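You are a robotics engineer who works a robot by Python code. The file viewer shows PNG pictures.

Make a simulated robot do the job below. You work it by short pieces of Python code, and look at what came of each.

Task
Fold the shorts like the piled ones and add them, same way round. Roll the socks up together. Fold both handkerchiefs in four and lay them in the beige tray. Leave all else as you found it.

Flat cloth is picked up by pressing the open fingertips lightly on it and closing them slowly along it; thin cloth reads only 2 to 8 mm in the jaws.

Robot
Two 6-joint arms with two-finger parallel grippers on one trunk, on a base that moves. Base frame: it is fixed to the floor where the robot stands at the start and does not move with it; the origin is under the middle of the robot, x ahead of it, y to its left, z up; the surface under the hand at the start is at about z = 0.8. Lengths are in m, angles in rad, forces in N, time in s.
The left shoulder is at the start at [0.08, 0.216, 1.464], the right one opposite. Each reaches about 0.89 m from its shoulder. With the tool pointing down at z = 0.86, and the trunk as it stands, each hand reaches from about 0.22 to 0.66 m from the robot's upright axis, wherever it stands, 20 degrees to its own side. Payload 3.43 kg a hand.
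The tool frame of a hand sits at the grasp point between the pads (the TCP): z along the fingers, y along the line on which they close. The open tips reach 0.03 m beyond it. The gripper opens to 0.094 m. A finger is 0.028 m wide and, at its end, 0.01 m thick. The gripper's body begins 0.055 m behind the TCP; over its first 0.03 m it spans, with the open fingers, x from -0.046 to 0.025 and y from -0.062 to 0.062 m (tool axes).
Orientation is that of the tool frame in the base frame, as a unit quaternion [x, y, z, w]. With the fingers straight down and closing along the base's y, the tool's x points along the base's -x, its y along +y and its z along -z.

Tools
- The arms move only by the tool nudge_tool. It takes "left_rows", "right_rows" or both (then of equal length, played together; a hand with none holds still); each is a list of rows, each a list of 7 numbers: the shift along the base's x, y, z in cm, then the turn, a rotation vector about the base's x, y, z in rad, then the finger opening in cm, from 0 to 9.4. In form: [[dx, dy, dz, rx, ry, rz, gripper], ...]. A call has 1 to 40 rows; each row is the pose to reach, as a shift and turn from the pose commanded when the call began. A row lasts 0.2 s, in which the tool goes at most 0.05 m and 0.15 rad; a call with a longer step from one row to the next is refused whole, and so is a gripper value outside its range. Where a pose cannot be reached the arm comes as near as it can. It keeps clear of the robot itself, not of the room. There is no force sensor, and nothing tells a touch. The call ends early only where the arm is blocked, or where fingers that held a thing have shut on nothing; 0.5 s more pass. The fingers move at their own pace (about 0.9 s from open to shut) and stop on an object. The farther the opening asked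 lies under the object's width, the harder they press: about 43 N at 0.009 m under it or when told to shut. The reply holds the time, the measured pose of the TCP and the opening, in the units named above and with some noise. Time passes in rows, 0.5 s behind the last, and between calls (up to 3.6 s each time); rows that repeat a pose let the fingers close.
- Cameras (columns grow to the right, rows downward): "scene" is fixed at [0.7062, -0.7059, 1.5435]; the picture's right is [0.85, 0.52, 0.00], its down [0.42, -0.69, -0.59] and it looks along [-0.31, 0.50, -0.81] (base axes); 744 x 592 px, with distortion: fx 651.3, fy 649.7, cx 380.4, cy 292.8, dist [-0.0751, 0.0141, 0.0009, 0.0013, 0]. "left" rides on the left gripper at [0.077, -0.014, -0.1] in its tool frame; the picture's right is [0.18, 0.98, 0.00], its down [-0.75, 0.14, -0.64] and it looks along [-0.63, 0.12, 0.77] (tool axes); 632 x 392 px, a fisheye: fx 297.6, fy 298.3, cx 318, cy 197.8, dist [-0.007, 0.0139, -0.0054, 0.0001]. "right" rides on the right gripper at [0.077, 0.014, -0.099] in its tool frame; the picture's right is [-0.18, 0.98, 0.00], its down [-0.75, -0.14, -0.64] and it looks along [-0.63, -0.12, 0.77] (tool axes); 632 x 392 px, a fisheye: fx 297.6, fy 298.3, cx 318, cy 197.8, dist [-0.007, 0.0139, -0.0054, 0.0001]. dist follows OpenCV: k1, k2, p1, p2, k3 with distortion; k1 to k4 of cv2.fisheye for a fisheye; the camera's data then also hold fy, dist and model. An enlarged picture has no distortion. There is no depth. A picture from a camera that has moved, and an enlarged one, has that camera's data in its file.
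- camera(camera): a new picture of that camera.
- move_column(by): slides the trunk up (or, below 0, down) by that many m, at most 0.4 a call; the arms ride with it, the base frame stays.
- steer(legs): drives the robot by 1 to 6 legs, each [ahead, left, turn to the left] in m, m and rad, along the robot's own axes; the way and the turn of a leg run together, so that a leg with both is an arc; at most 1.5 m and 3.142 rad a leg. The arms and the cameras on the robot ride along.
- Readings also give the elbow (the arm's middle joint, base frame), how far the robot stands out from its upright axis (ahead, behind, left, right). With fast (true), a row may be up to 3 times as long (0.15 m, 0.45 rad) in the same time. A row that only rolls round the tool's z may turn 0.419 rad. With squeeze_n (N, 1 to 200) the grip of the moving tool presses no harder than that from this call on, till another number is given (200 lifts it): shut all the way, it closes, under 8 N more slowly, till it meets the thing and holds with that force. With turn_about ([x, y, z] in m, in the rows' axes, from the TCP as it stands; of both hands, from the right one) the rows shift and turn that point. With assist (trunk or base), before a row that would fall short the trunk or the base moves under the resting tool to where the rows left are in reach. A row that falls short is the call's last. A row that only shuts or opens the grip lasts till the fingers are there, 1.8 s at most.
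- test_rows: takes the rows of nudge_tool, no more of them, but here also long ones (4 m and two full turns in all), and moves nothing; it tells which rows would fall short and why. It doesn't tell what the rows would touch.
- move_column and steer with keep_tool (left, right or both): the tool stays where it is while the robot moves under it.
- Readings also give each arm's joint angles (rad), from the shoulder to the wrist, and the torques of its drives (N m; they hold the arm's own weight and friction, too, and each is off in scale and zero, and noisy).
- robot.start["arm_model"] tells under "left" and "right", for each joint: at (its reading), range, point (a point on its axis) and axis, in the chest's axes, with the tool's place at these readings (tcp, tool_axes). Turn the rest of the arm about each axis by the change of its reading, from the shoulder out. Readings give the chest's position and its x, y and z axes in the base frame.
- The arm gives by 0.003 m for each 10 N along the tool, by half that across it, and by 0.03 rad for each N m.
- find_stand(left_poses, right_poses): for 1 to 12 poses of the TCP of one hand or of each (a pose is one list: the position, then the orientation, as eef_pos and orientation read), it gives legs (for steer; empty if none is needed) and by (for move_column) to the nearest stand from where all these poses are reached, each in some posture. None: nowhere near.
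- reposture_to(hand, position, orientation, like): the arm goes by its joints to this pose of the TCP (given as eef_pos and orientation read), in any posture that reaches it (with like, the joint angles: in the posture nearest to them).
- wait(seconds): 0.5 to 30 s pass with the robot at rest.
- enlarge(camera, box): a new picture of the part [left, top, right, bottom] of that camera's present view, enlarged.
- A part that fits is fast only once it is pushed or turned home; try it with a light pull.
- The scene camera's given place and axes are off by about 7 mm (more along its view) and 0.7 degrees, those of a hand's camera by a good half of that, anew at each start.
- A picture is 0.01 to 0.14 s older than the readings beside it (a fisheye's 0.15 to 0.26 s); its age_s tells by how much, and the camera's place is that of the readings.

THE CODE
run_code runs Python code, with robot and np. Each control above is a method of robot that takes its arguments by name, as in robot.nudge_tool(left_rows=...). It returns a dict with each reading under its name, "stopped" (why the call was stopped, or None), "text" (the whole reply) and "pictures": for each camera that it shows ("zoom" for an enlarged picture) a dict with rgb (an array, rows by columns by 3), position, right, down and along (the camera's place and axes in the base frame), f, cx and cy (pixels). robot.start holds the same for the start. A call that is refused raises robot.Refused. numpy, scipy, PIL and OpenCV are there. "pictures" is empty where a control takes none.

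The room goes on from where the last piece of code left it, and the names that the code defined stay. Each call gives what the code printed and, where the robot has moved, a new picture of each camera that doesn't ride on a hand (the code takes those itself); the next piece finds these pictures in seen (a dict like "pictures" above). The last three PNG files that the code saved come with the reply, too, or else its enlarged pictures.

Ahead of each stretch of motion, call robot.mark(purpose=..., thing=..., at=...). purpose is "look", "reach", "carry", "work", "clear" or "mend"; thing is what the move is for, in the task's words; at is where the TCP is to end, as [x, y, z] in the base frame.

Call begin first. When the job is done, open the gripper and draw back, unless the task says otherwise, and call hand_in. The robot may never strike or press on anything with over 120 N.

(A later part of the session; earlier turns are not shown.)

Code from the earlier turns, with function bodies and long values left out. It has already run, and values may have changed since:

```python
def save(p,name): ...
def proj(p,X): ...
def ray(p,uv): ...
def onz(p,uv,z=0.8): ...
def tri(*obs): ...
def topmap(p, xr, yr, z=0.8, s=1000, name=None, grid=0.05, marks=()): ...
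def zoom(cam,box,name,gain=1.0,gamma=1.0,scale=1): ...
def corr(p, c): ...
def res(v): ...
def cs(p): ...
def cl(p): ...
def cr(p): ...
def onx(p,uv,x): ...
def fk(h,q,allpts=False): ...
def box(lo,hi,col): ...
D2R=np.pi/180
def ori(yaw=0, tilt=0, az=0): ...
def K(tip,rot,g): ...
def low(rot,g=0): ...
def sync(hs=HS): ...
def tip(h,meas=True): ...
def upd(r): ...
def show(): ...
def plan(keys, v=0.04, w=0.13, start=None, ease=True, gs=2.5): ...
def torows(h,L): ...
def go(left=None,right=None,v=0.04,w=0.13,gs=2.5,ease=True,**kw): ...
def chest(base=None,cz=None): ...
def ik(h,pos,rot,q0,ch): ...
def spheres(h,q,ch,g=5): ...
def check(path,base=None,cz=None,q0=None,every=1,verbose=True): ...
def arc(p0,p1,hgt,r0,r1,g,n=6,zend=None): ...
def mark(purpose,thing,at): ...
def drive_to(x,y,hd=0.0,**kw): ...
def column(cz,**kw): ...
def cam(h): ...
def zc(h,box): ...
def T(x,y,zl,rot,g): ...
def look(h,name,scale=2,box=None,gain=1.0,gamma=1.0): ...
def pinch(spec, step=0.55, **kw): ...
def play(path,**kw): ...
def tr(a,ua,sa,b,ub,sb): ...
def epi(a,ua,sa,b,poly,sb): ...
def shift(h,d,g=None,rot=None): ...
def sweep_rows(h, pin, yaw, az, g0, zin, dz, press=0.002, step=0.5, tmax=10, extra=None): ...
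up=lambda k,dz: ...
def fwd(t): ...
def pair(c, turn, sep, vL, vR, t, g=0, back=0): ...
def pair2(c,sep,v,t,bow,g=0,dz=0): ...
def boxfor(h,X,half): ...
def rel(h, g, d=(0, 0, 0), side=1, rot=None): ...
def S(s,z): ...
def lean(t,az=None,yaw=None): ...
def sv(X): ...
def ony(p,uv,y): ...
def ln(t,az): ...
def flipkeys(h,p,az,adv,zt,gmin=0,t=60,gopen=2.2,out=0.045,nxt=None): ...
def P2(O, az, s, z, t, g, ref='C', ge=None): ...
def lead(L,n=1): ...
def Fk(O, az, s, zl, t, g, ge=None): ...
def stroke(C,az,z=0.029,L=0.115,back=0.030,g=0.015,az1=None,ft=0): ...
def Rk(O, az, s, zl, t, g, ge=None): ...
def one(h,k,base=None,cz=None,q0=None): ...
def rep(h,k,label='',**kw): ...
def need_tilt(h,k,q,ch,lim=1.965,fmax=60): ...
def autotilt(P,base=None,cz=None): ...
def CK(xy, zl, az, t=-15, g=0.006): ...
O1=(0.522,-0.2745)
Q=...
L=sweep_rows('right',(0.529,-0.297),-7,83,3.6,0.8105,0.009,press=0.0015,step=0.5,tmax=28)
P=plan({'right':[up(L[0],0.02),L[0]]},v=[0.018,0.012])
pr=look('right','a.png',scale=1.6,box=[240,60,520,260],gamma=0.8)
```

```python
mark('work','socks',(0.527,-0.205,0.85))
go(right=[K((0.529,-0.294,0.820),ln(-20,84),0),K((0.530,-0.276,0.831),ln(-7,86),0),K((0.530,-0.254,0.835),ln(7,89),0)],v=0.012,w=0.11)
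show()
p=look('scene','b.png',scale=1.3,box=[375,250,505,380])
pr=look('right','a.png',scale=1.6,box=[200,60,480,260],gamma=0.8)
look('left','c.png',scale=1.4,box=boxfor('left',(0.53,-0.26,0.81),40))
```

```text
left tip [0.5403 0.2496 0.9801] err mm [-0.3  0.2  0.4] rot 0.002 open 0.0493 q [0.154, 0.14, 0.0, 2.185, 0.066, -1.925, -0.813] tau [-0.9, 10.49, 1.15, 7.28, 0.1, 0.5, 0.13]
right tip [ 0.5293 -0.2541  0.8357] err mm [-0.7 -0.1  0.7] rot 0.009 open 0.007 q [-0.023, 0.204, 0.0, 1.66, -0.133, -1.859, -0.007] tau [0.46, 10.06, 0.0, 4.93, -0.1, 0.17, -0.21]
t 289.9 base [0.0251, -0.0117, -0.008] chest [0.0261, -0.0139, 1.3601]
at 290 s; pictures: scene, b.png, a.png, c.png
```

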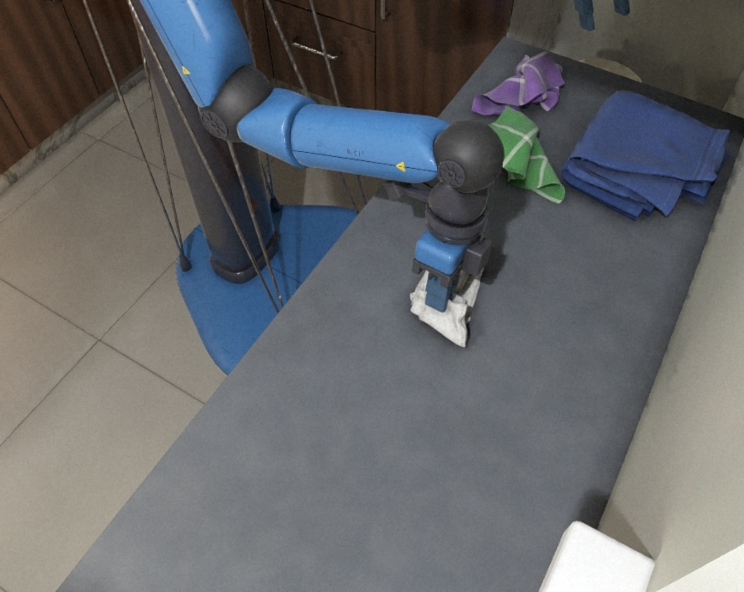

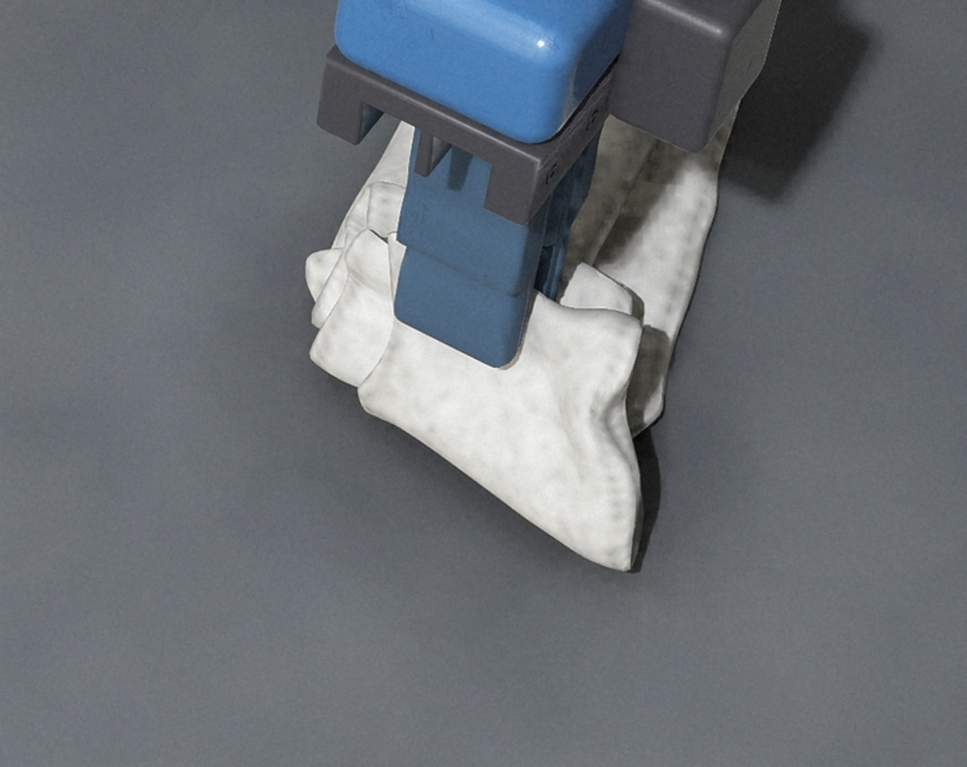

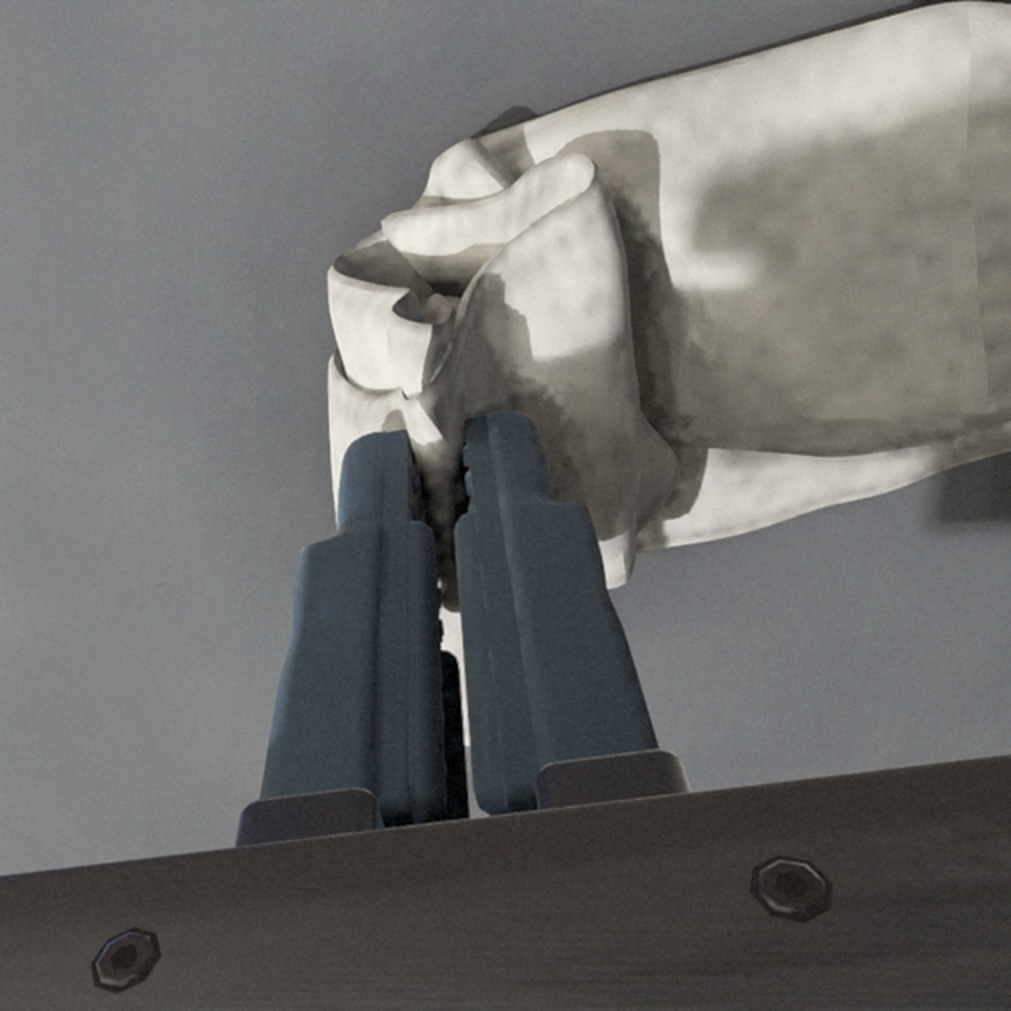

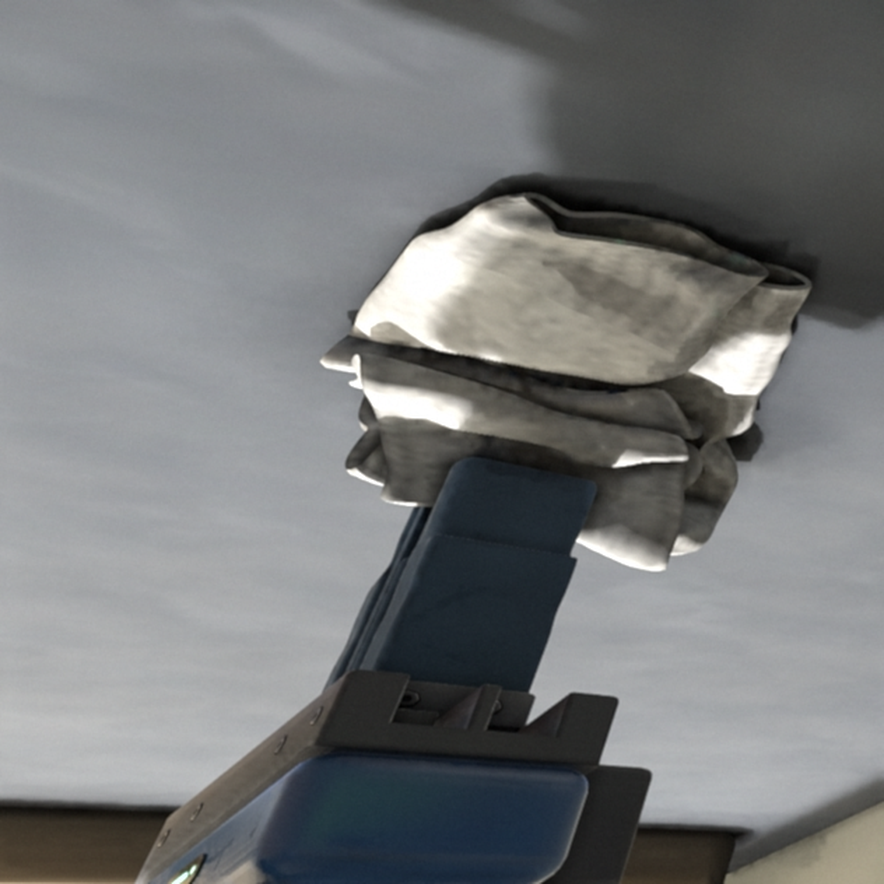

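```python
go(right=[K((0.529,-0.232,0.833),ln(15,93),0),K((0.527,-0.212,0.827),ln(20,96),0),K((0.526,-0.202,0.821),ln(18,98),0)],v=0.011,w=0.11)
show()
p=look('scene','b.png',scale=1.3,box=[385,230,515,360])
pr=look('right','a.png',scale=1.6,box=[170,60,450,260],gamma=0.8)
topmap(pr,(0.42,0.62),(-0.36,-0.08),z=0.818,s=3500,name='c.png',grid=0.02,marks=[tip('right')])
```

```text
left tip [0.5403 0.2494 0.9802] err mm [-0.3 -0.   0.5] rot 0.002 open 0.0493 q [0.154, 0.14, 0.0, 2.185, 0.066, -1.925, -0.813] tau [-0.94, 10.52, 1.08, 7.91, 0.09, 0.5, 0.14]
right tip [ 0.5249 -0.2024  0.8216] err mm [-1.1 -0.4  0.6] rot 0.006 open 0.007 q [-0.25, 0.19, 0.0, 1.602, -0.328, -1.813, 0.024] tau [0.17, 9.34, -0.16, 4.81, -0.22, -0.05, -0.17]
t 291.7 base [0.0251, -0.0117, -0.008] chest [0.026, -0.0142, 1.3601]
at 292 s; pictures: scene, b.png, a.png, c.png
```

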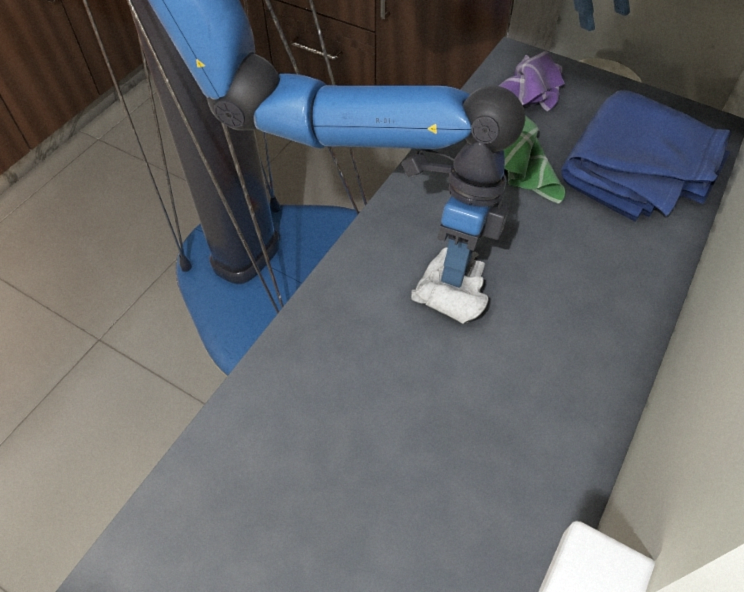

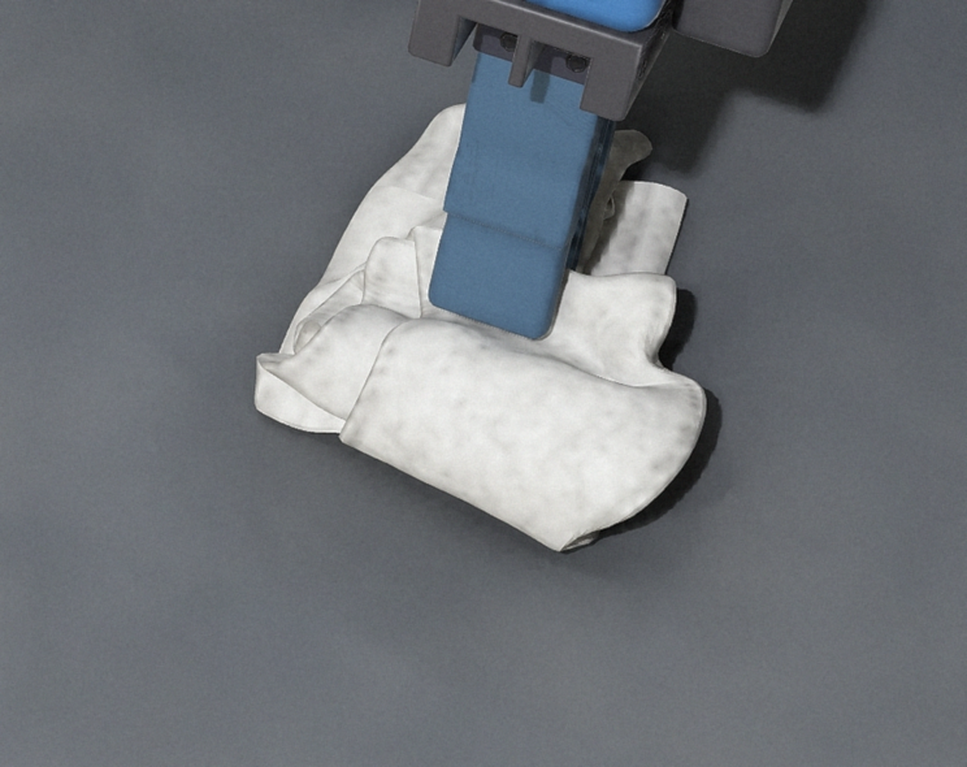

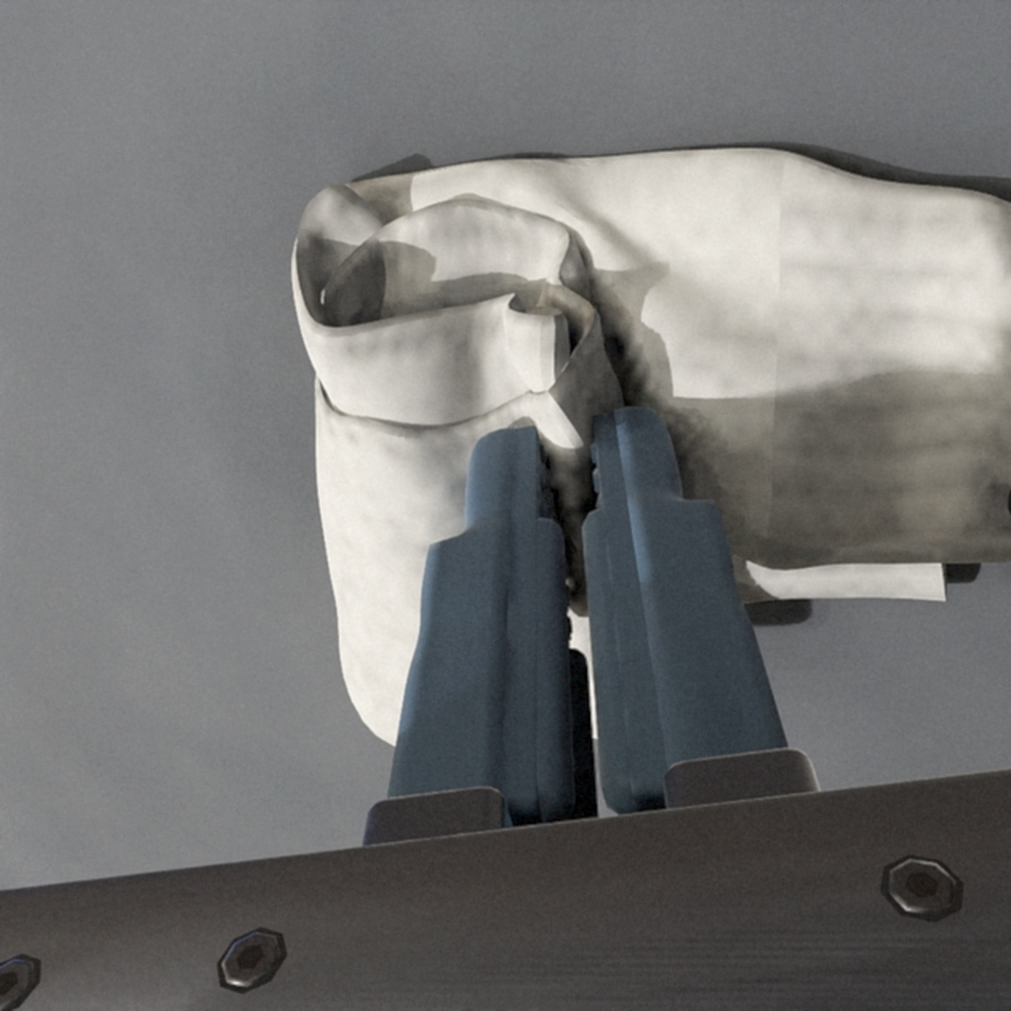

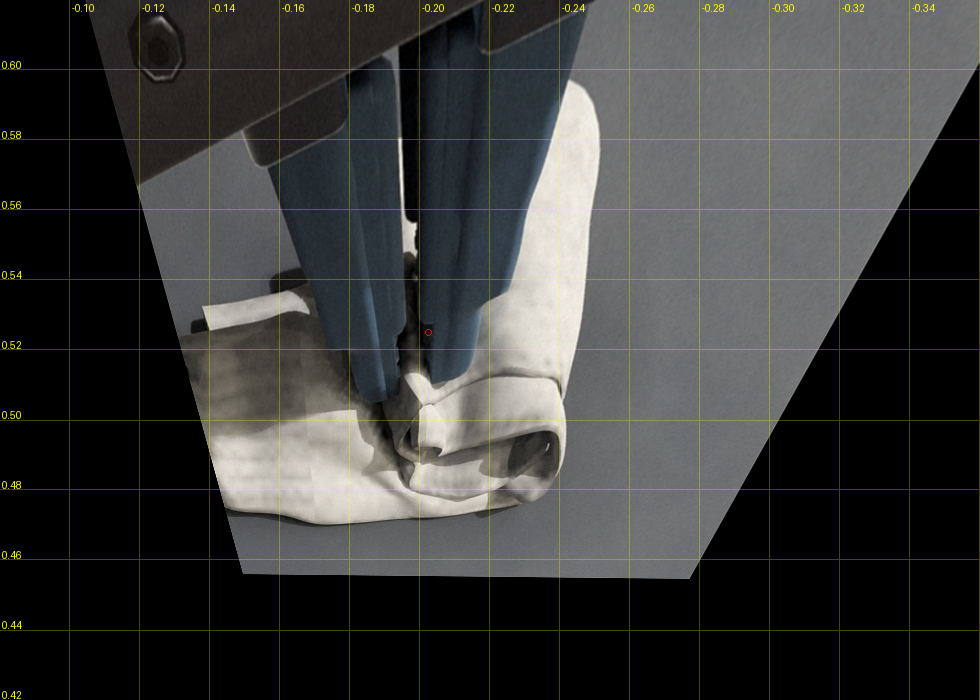

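```python
O1=(0.5265,-0.2045)
mark('work','socks',(0.527,-0.235,0.875))
P=plan({'right':[Rk(O1,98,0,0.0185,8,0,ge=0.007)]},v=0.009,w=0.09)
L=[Rk(O1,98,0,0.018,6,g) for g in (0.012,0.018,0.024,0.029)]
Q=plan({'right':[Rk(O1,98,0,0.046,2,0.029),Fk((0.529,-0.222),92,0,0.056,-14,0.038)]},v=[0.014,0.02],start={'right':L[-1]})
play({'right':lead(P['right']+L+[L[-1]])+Q['right']})
show()
p=look('scene','b.png',scale=1.3,box=[385,230,515,360])
pr=look('right','a.png',scale=1.6,box=[220,60,530,260],gamma=0.8)
topmap(pr,(0.42,0.62),(-0.36,-0.08),z=0.818,s=3500,name='c.png',grid=0.02,marks=[tip('right')])
```

```text
left tip [0.5403 0.2497 0.9801] err mm [-0.3  0.3  0.4] rot 0.002 open 0.0493 q [0.154, 0.14, 0.0, 2.185, 0.066, -1.925, -0.813] tau [-0.9, 10.3, 1.32, 7.97, 0.06, 0.54, 0.08]
right tip [ 0.5291 -0.241   0.852 ] err mm [-0.5 -0.6  0.6] rot 0.003 open 0.039 q [0.148, 0.23, 0.0, 1.66, 0.255, -1.925, -0.11] tau [-0.31, 10.73, -0.36, 4.72, 0.15, 0.06, -0.1]
t 296.1 base [0.0251, -0.0117, -0.008] chest [0.026, -0.0138, 1.3601]
at 296 s; pictures: scene, b.png, a.png, c.png
```

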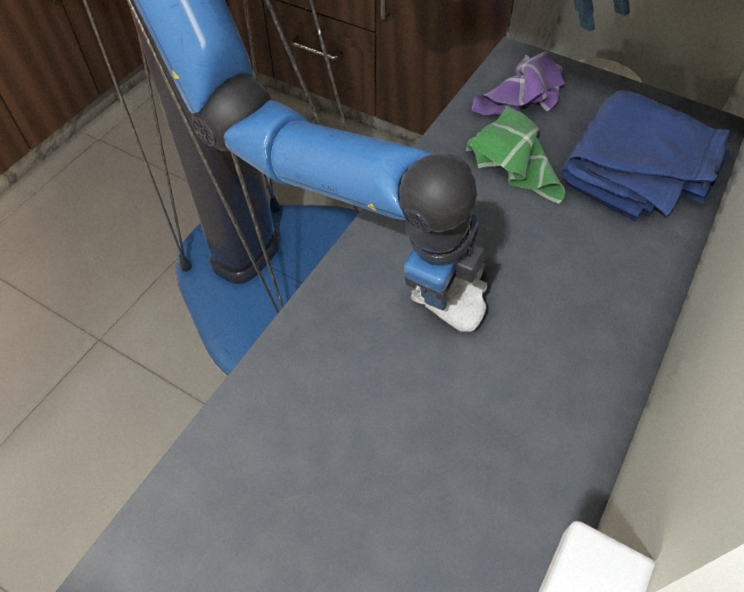

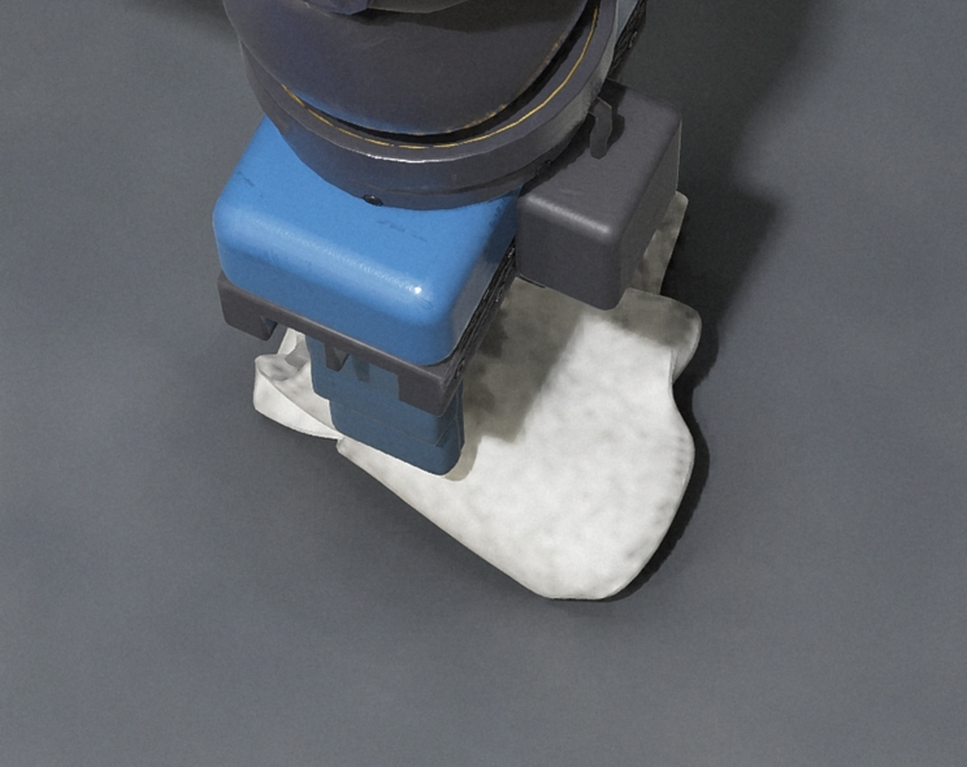

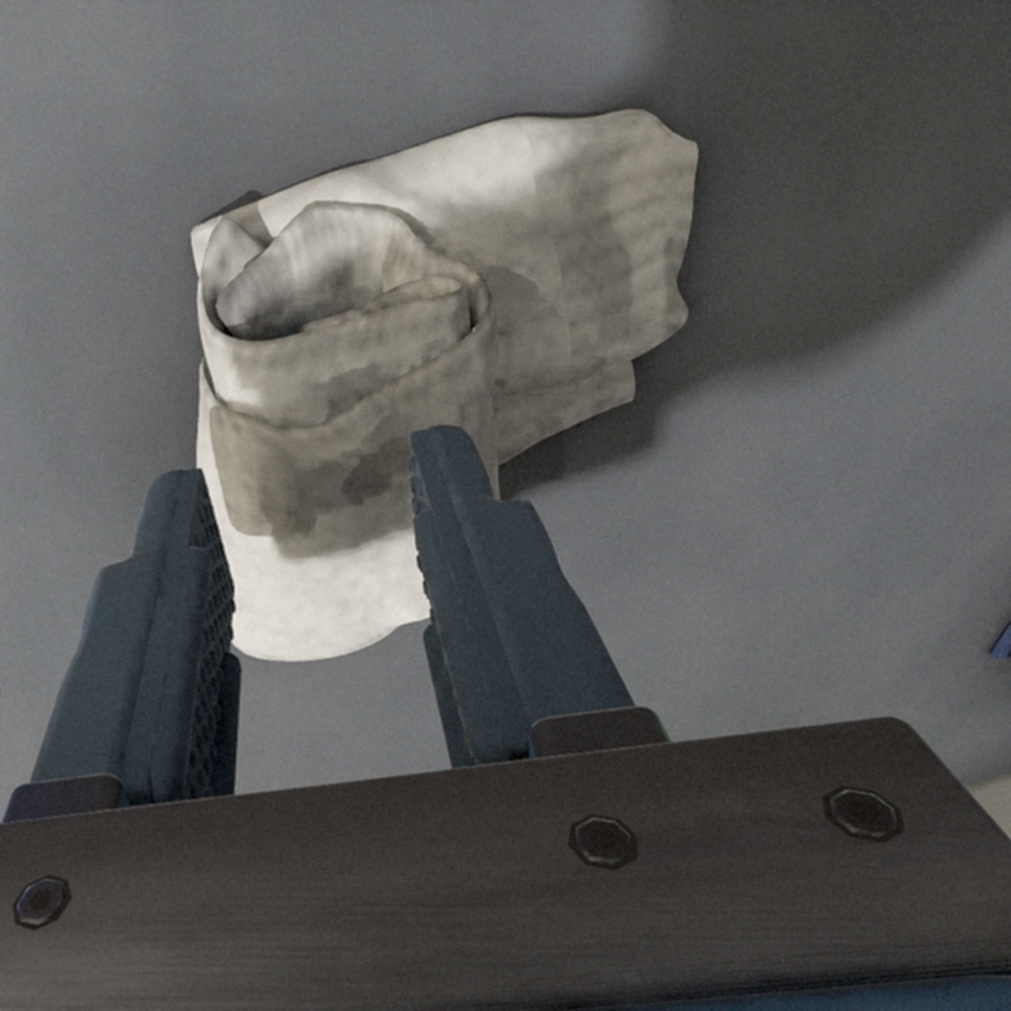

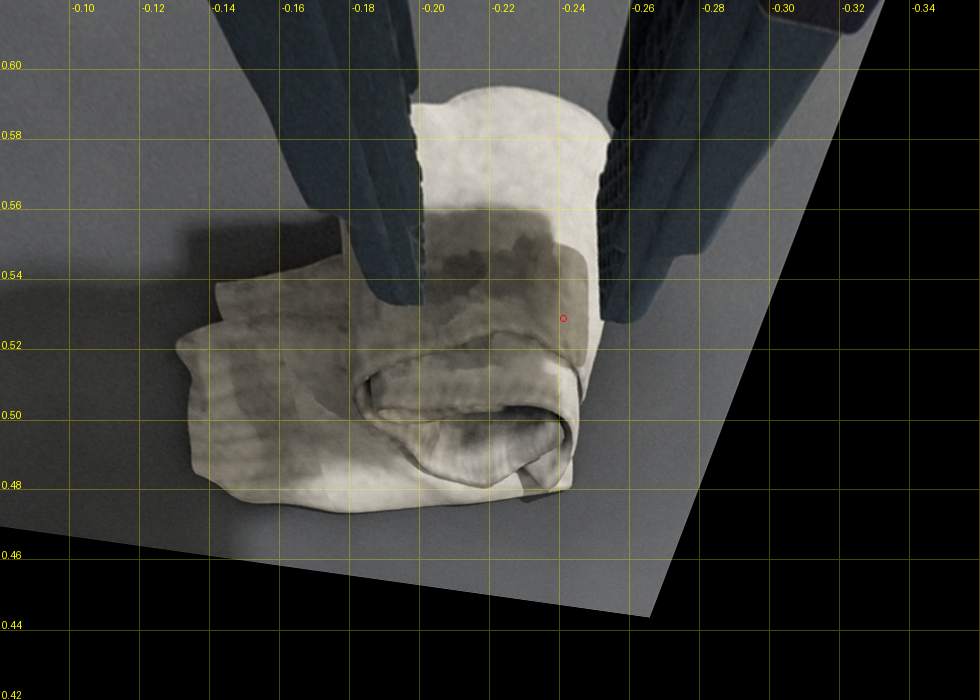

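```python
L=sweep_rows('right',(0.529,-0.235),-6,84,4.2,0.8145,0.0128,press=0.0015,step=0.55,tmax=32)
L[-2:]=[K(np.array([0.529,-0.235,0.813])-(np.cos(32*D2R)*np.array([np.cos(84*D2R),np.sin(84*D2R),0])+np.array([0,0,np.sin(32*D2R)]))*0.0045,ori(-6,32,84),0)]*2
mark('reach','socks',L[-1][0])
P=plan({'right':[up(L[0],0.028),L[0]]},v=[0.018,0.012])
play({'right':P['right']+[L[0]]})
show()
pr=look('right','a.png',scale=1.6,box=[200,60,520,260],gamma=0.8)
p=look('scene','b.png',scale=1.3,box=[385,230,515,360])
```

```text
left tip [0.5396 0.2495 0.9805] err mm [-0.9  0.1  0.8] rot 0.002 open 0.0493 q [0.154, 0.14, 0.0, 2.185, 0.066, -1.923, -0.813] tau [-1.01, 9.89, 1.07, 7.44, 0.1, 0.6, 0.15]
right tip [ 0.526  -0.2559  0.8092] err mm [-0.9 -0.7  1.6] rot 0.005 open 0.0421 q [0.194, 0.192, 0.0, 1.571, 0.264, -1.78, -0.049] tau [0.22, 8.88, -0.21, 3.81, 0.09, 0.34, -0.17]
t 297.4 base [0.0251, -0.0117, -0.008] chest [0.0251, -0.0139, 1.3602]
at 297 s; pictures: scene, a.png, b.png
```

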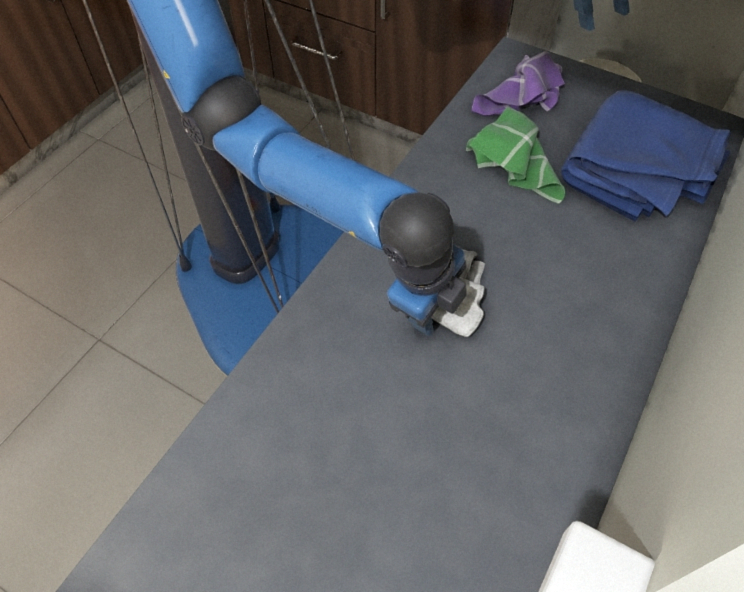

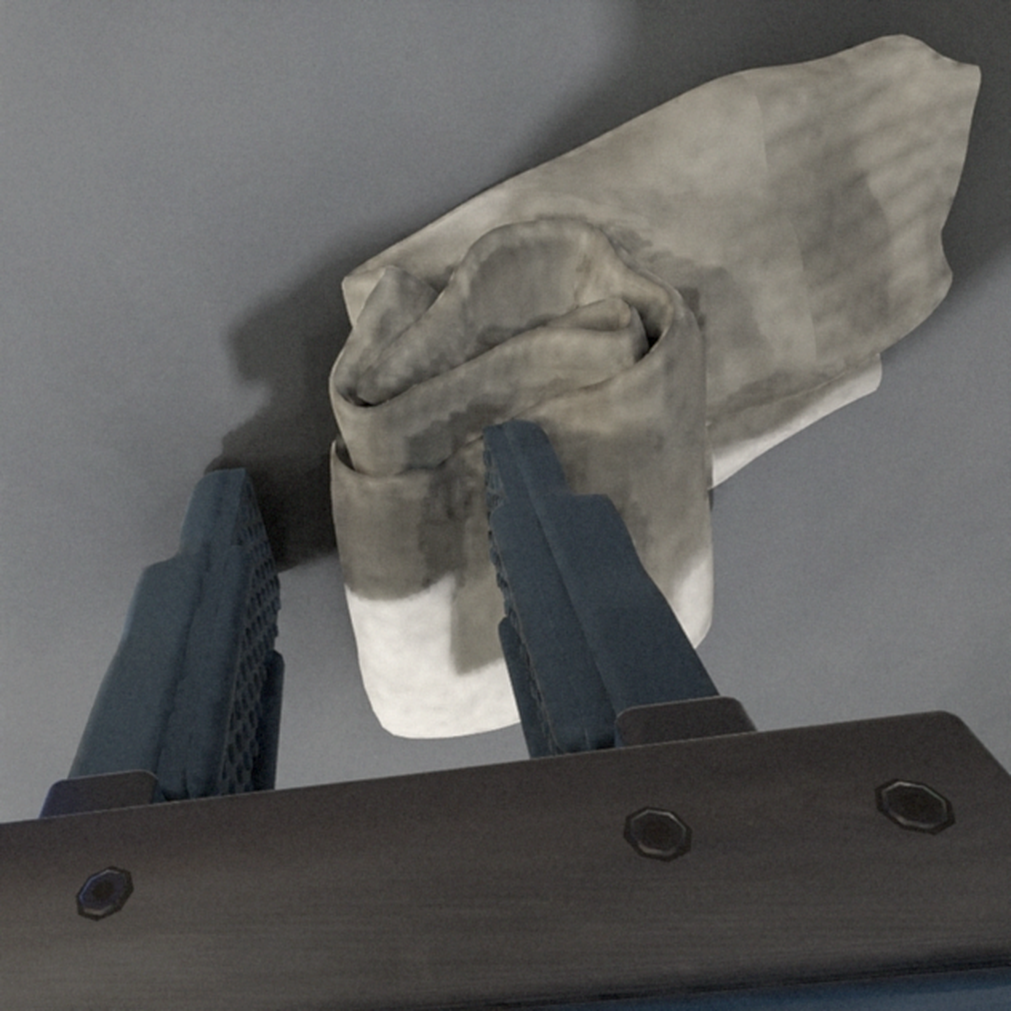

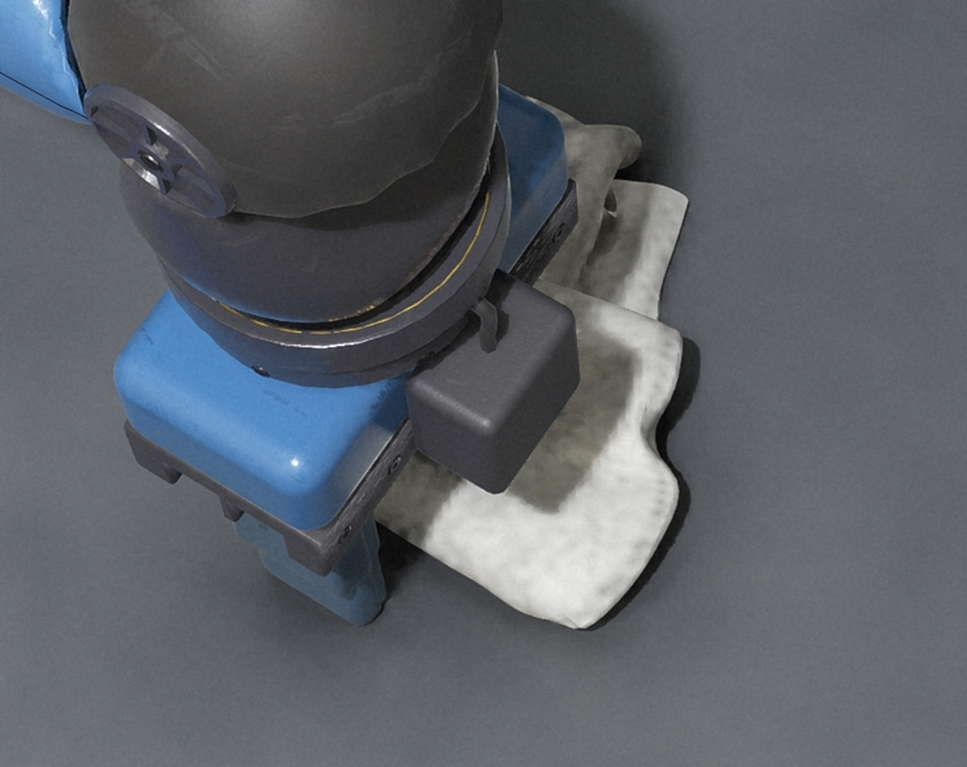

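```python
play({'right':L[1:]})
show()
pr=look('right','a.png',scale=1.6,box=[220,60,520,260],gamma=0.8)
p=look('scene','b.png',scale=1.3,box=[385,230,515,360])
look('left','c.png',scale=1.4,box=boxfor('left',(0.53,-0.21,0.81),42))
```

```text
left tip [0.54   0.2494 0.9802] err mm [-0.6 -0.   0.5] rot 0.002 open 0.0493 q [0.154, 0.14, 0.0, 2.185, 0.066, -1.925, -0.813] tau [-0.76, 10.73, 1.18, 7.93, 0.1, 0.5, 0.13]
right tip [ 0.5278 -0.2399  0.8113] err mm [-0.8 -1.1  0.7] rot 0.006 open 0.007 q [0.305, 0.208, 0.0, 1.471, 0.557, -1.77, -0.122] tau [-0.88, 8.85, -0.12, 3.94, 0.7, -0.06, -0.15]
t 299.1 base [0.0251, -0.0118, -0.008] chest [0.0257, -0.0141, 1.3601]
at 299 s; pictures: scene, a.png, b.png, c.png
```

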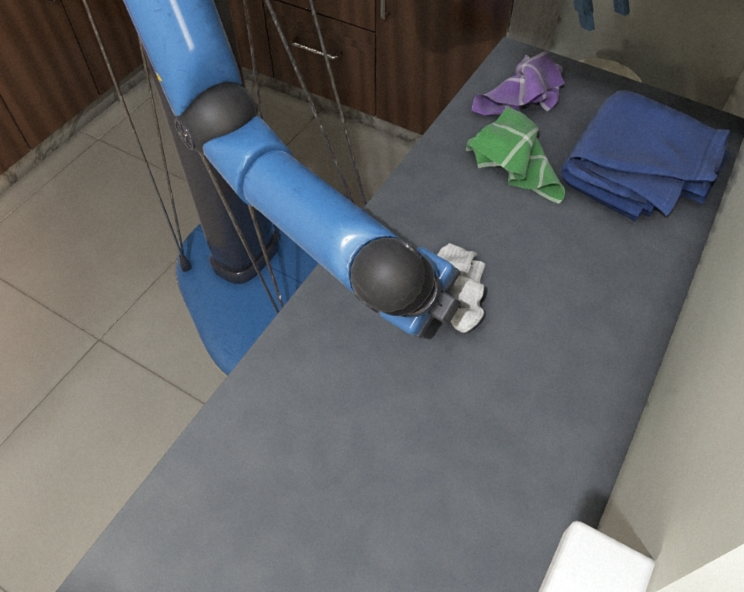

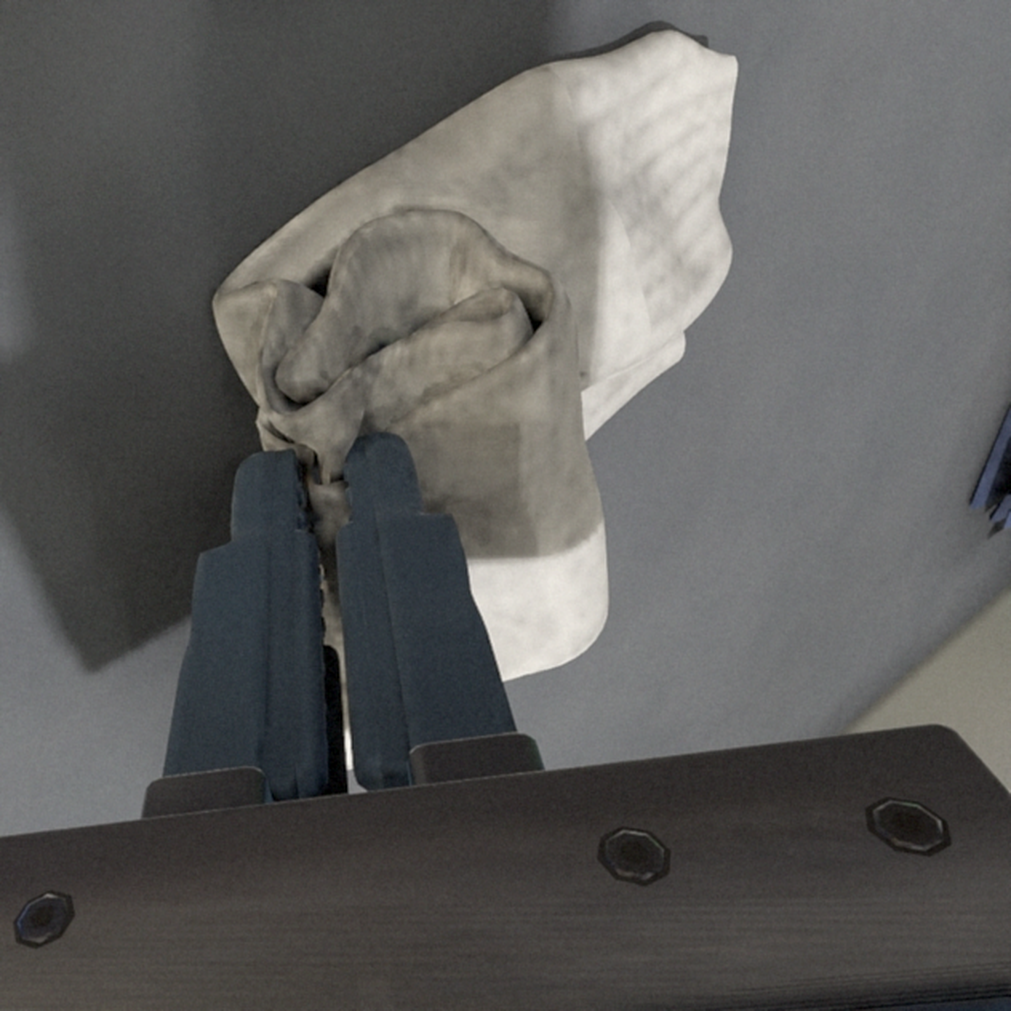

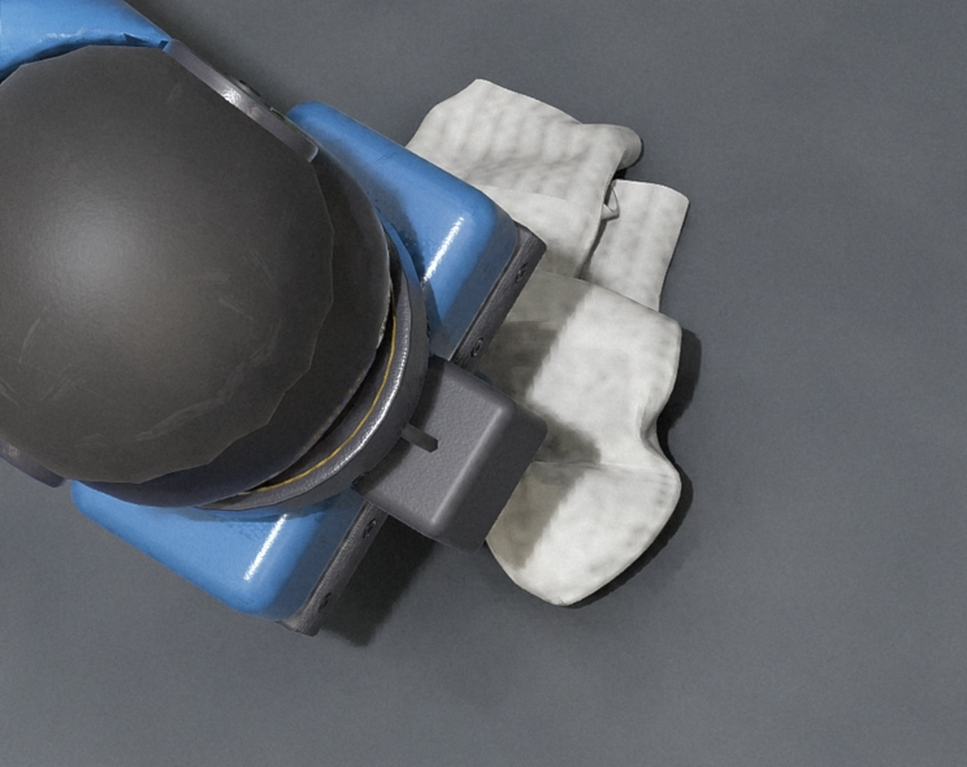

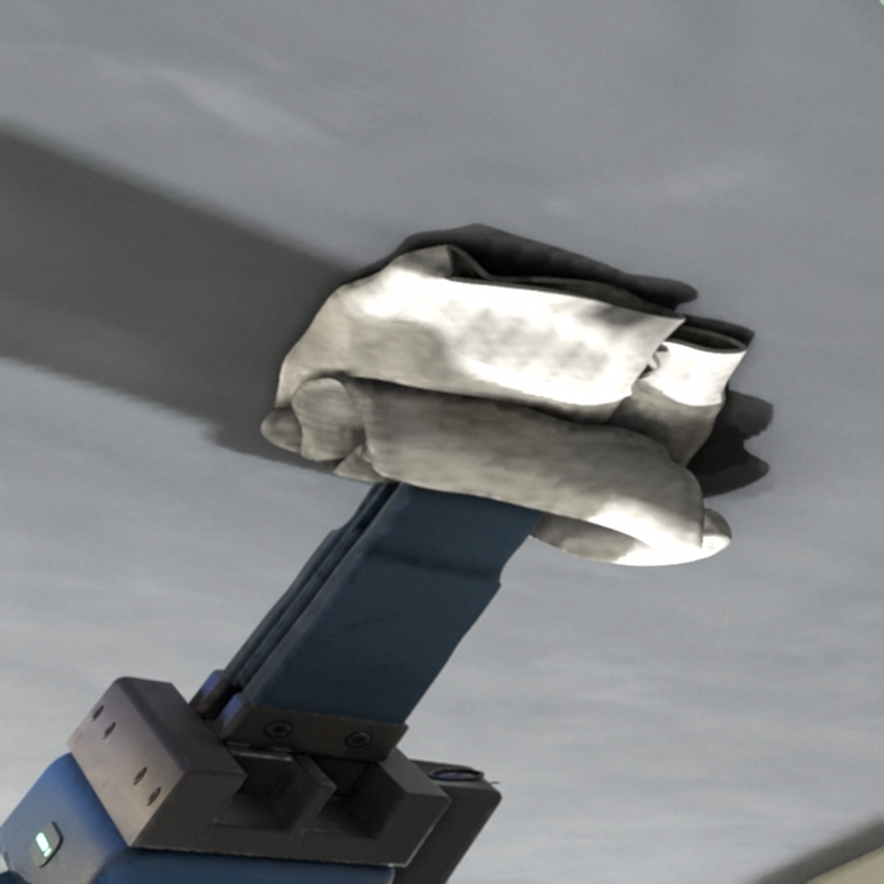

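```python
mark('work','socks',(0.524,-0.14,0.853))
go(right=[K((0.529,-0.233,0.824),ln(-22,85),0),K((0.530,-0.214,0.835),ln(-8,87),0),K((0.530,-0.190,0.839),ln(7,90),0),K((0.529,-0.168,0.837),ln(16,93),0),K((0.527,-0.149,0.831),ln(21,96),0),K((0.526,-0.140,0.825),ln(19,97),0)],v=0.013,w=0.12)
show()
p=look('scene','b.png',scale=1.3,box=[400,205,530,335])
pr=look('right','a.png',scale=1.6,box=[170,60,450,260],gamma=0.8)
topmap(pr,(0.42,0.62),(-0.28,-0.00),z=0.818,s=3500,name='c.png',grid=0.02,marks=[tip('right')])
```

```text
left tip [0.5403 0.2495 0.9801] err mm [-0.3  0.1  0.4] rot 0.002 open 0.0493 q [0.154, 0.14, 0.0, 2.185, 0.066, -1.925, -0.813] tau [-0.8, 10.51, 1.14, 7.48, 0.09, 0.5, 0.17]
right tip [ 0.5248 -0.1404  0.8253] err mm [-1.2 -0.4  0.3] rot 0.006 open 0.0067 q [-0.394, 0.251, 0.0, 1.527, -0.339, -1.854, 0.182] tau [0.37, 11.43, -0.21, 4.59, -0.25, 0.12, -0.23]
t 301.9 base [0.0251, -0.0117, -0.008] chest [0.0261, -0.0141, 1.3601]
at 302 s; pictures: scene, b.png, a.png, c.png
```

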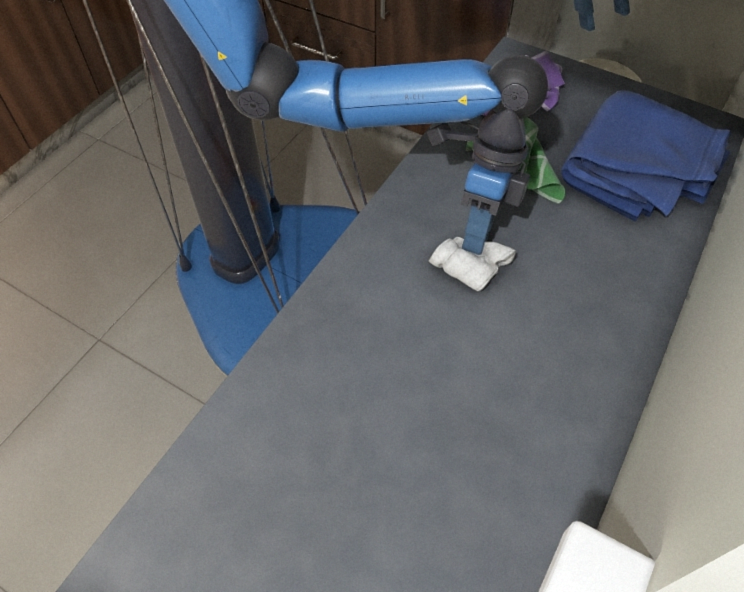

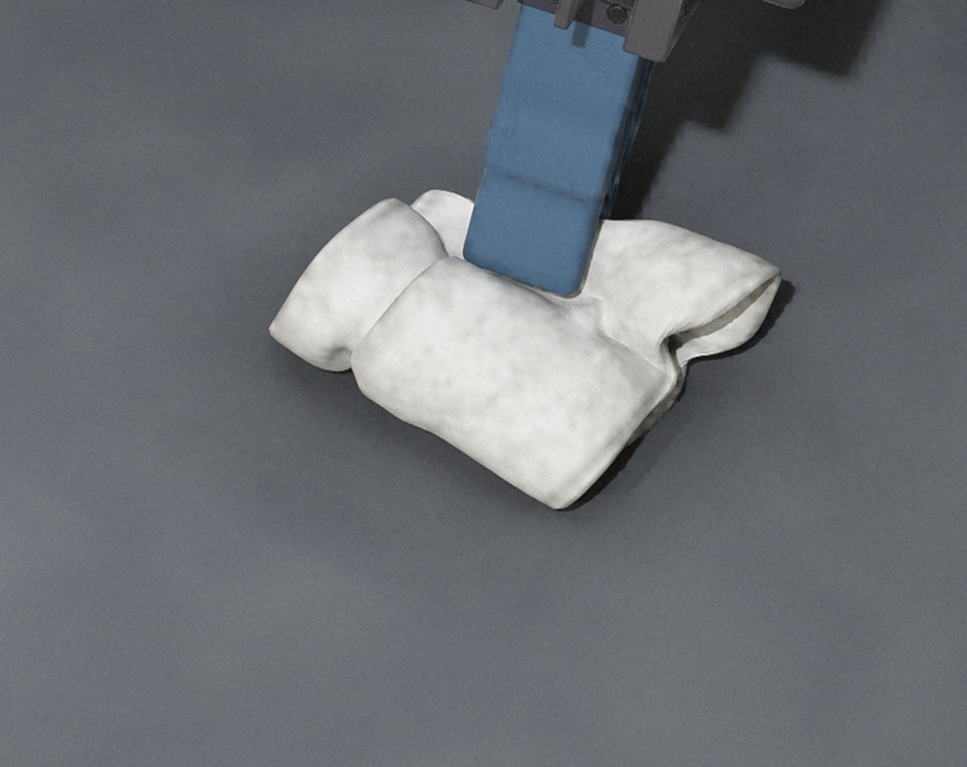

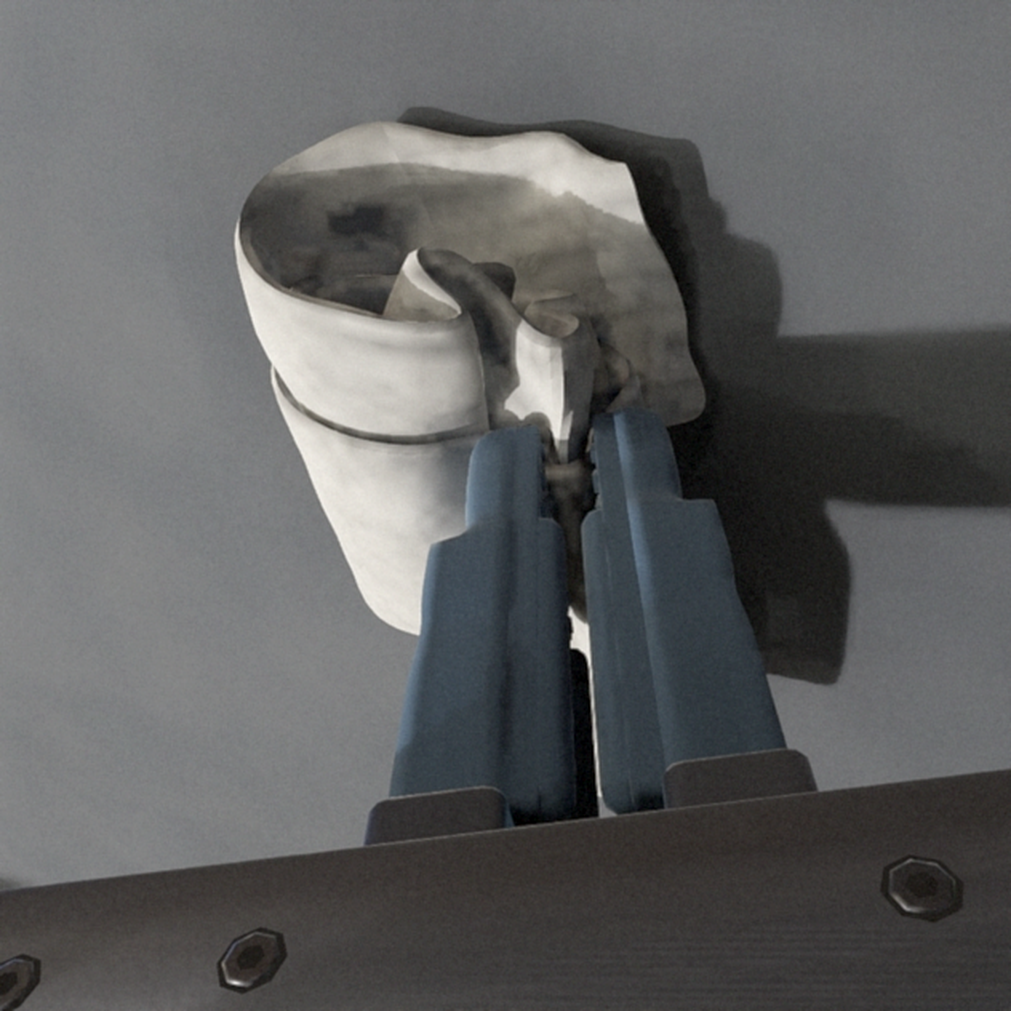

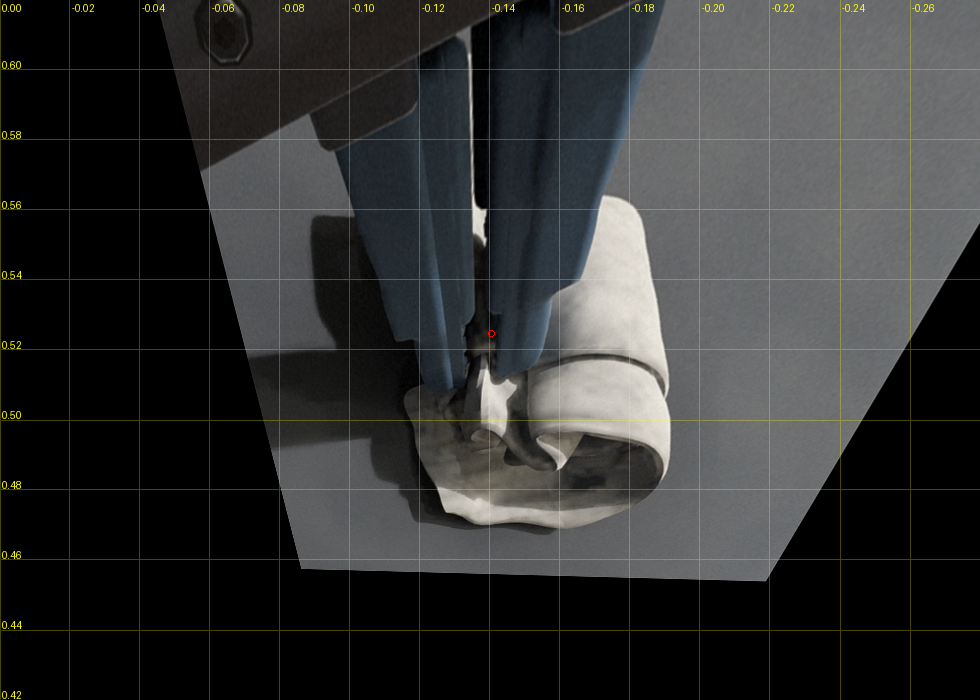

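```python
O1=(0.5255,-0.134)
mark('clear','socks',(0.52,-0.12,0.92))
P=plan({'right':[Rk(O1,97,0,0.022,9,0,ge=0.007)]},v=0.007,w=0.08)
L=[Rk(O1,97,0,0.0215,7,g) for g in (0.012,0.018,0.024,0.030)]
Q=plan({'right':[Rk(O1,97,0,0.052,6,0.030),K((0.515,-0.105,0.885),ori(5,4,0),3.0)]},v=[0.014,0.03],start={'right':L[-1]})
play({'right':lead(P['right']+L+[L[-1]])+Q['right']})
show()
p=look('scene','b.png',scale=1.3,box=[400,205,530,335])
pr=look('right','a.png',scale=1.6,box=boxfor('right',(0.52,-0.155,0.815),90),gamma=0.8)
look('left','c.png',scale=1.4,box=boxfor('left',(0.53,-0.15,0.81),45))
```

```text
left tip [0.5401 0.2497 0.9801] err mm [-0.5  0.3  0.4] rot 0.002 open 0.0493 q [0.154, 0.14, 0.0, 2.185, 0.066, -1.925, -0.813] tau [-1.07, 10.78, 1.16, 7.87, 0.06, 0.49, 0.1]
right tip [ 0.5138 -0.105   0.8853] err mm [-1.2 -0.   0.3] rot 0.010 open 0.0297 q [-0.321, 0.209, 0.0, 1.817, -0.031, -1.962, 0.206] tau [0.43, 10.74, -0.15, 4.52, -0.05, 0.27, -0.18]
t 304.9 base [0.0251, -0.0117, -0.008] chest [0.0259, -0.0138, 1.3601]
at 305 s; pictures: scene, b.png, a.png, c.png
```

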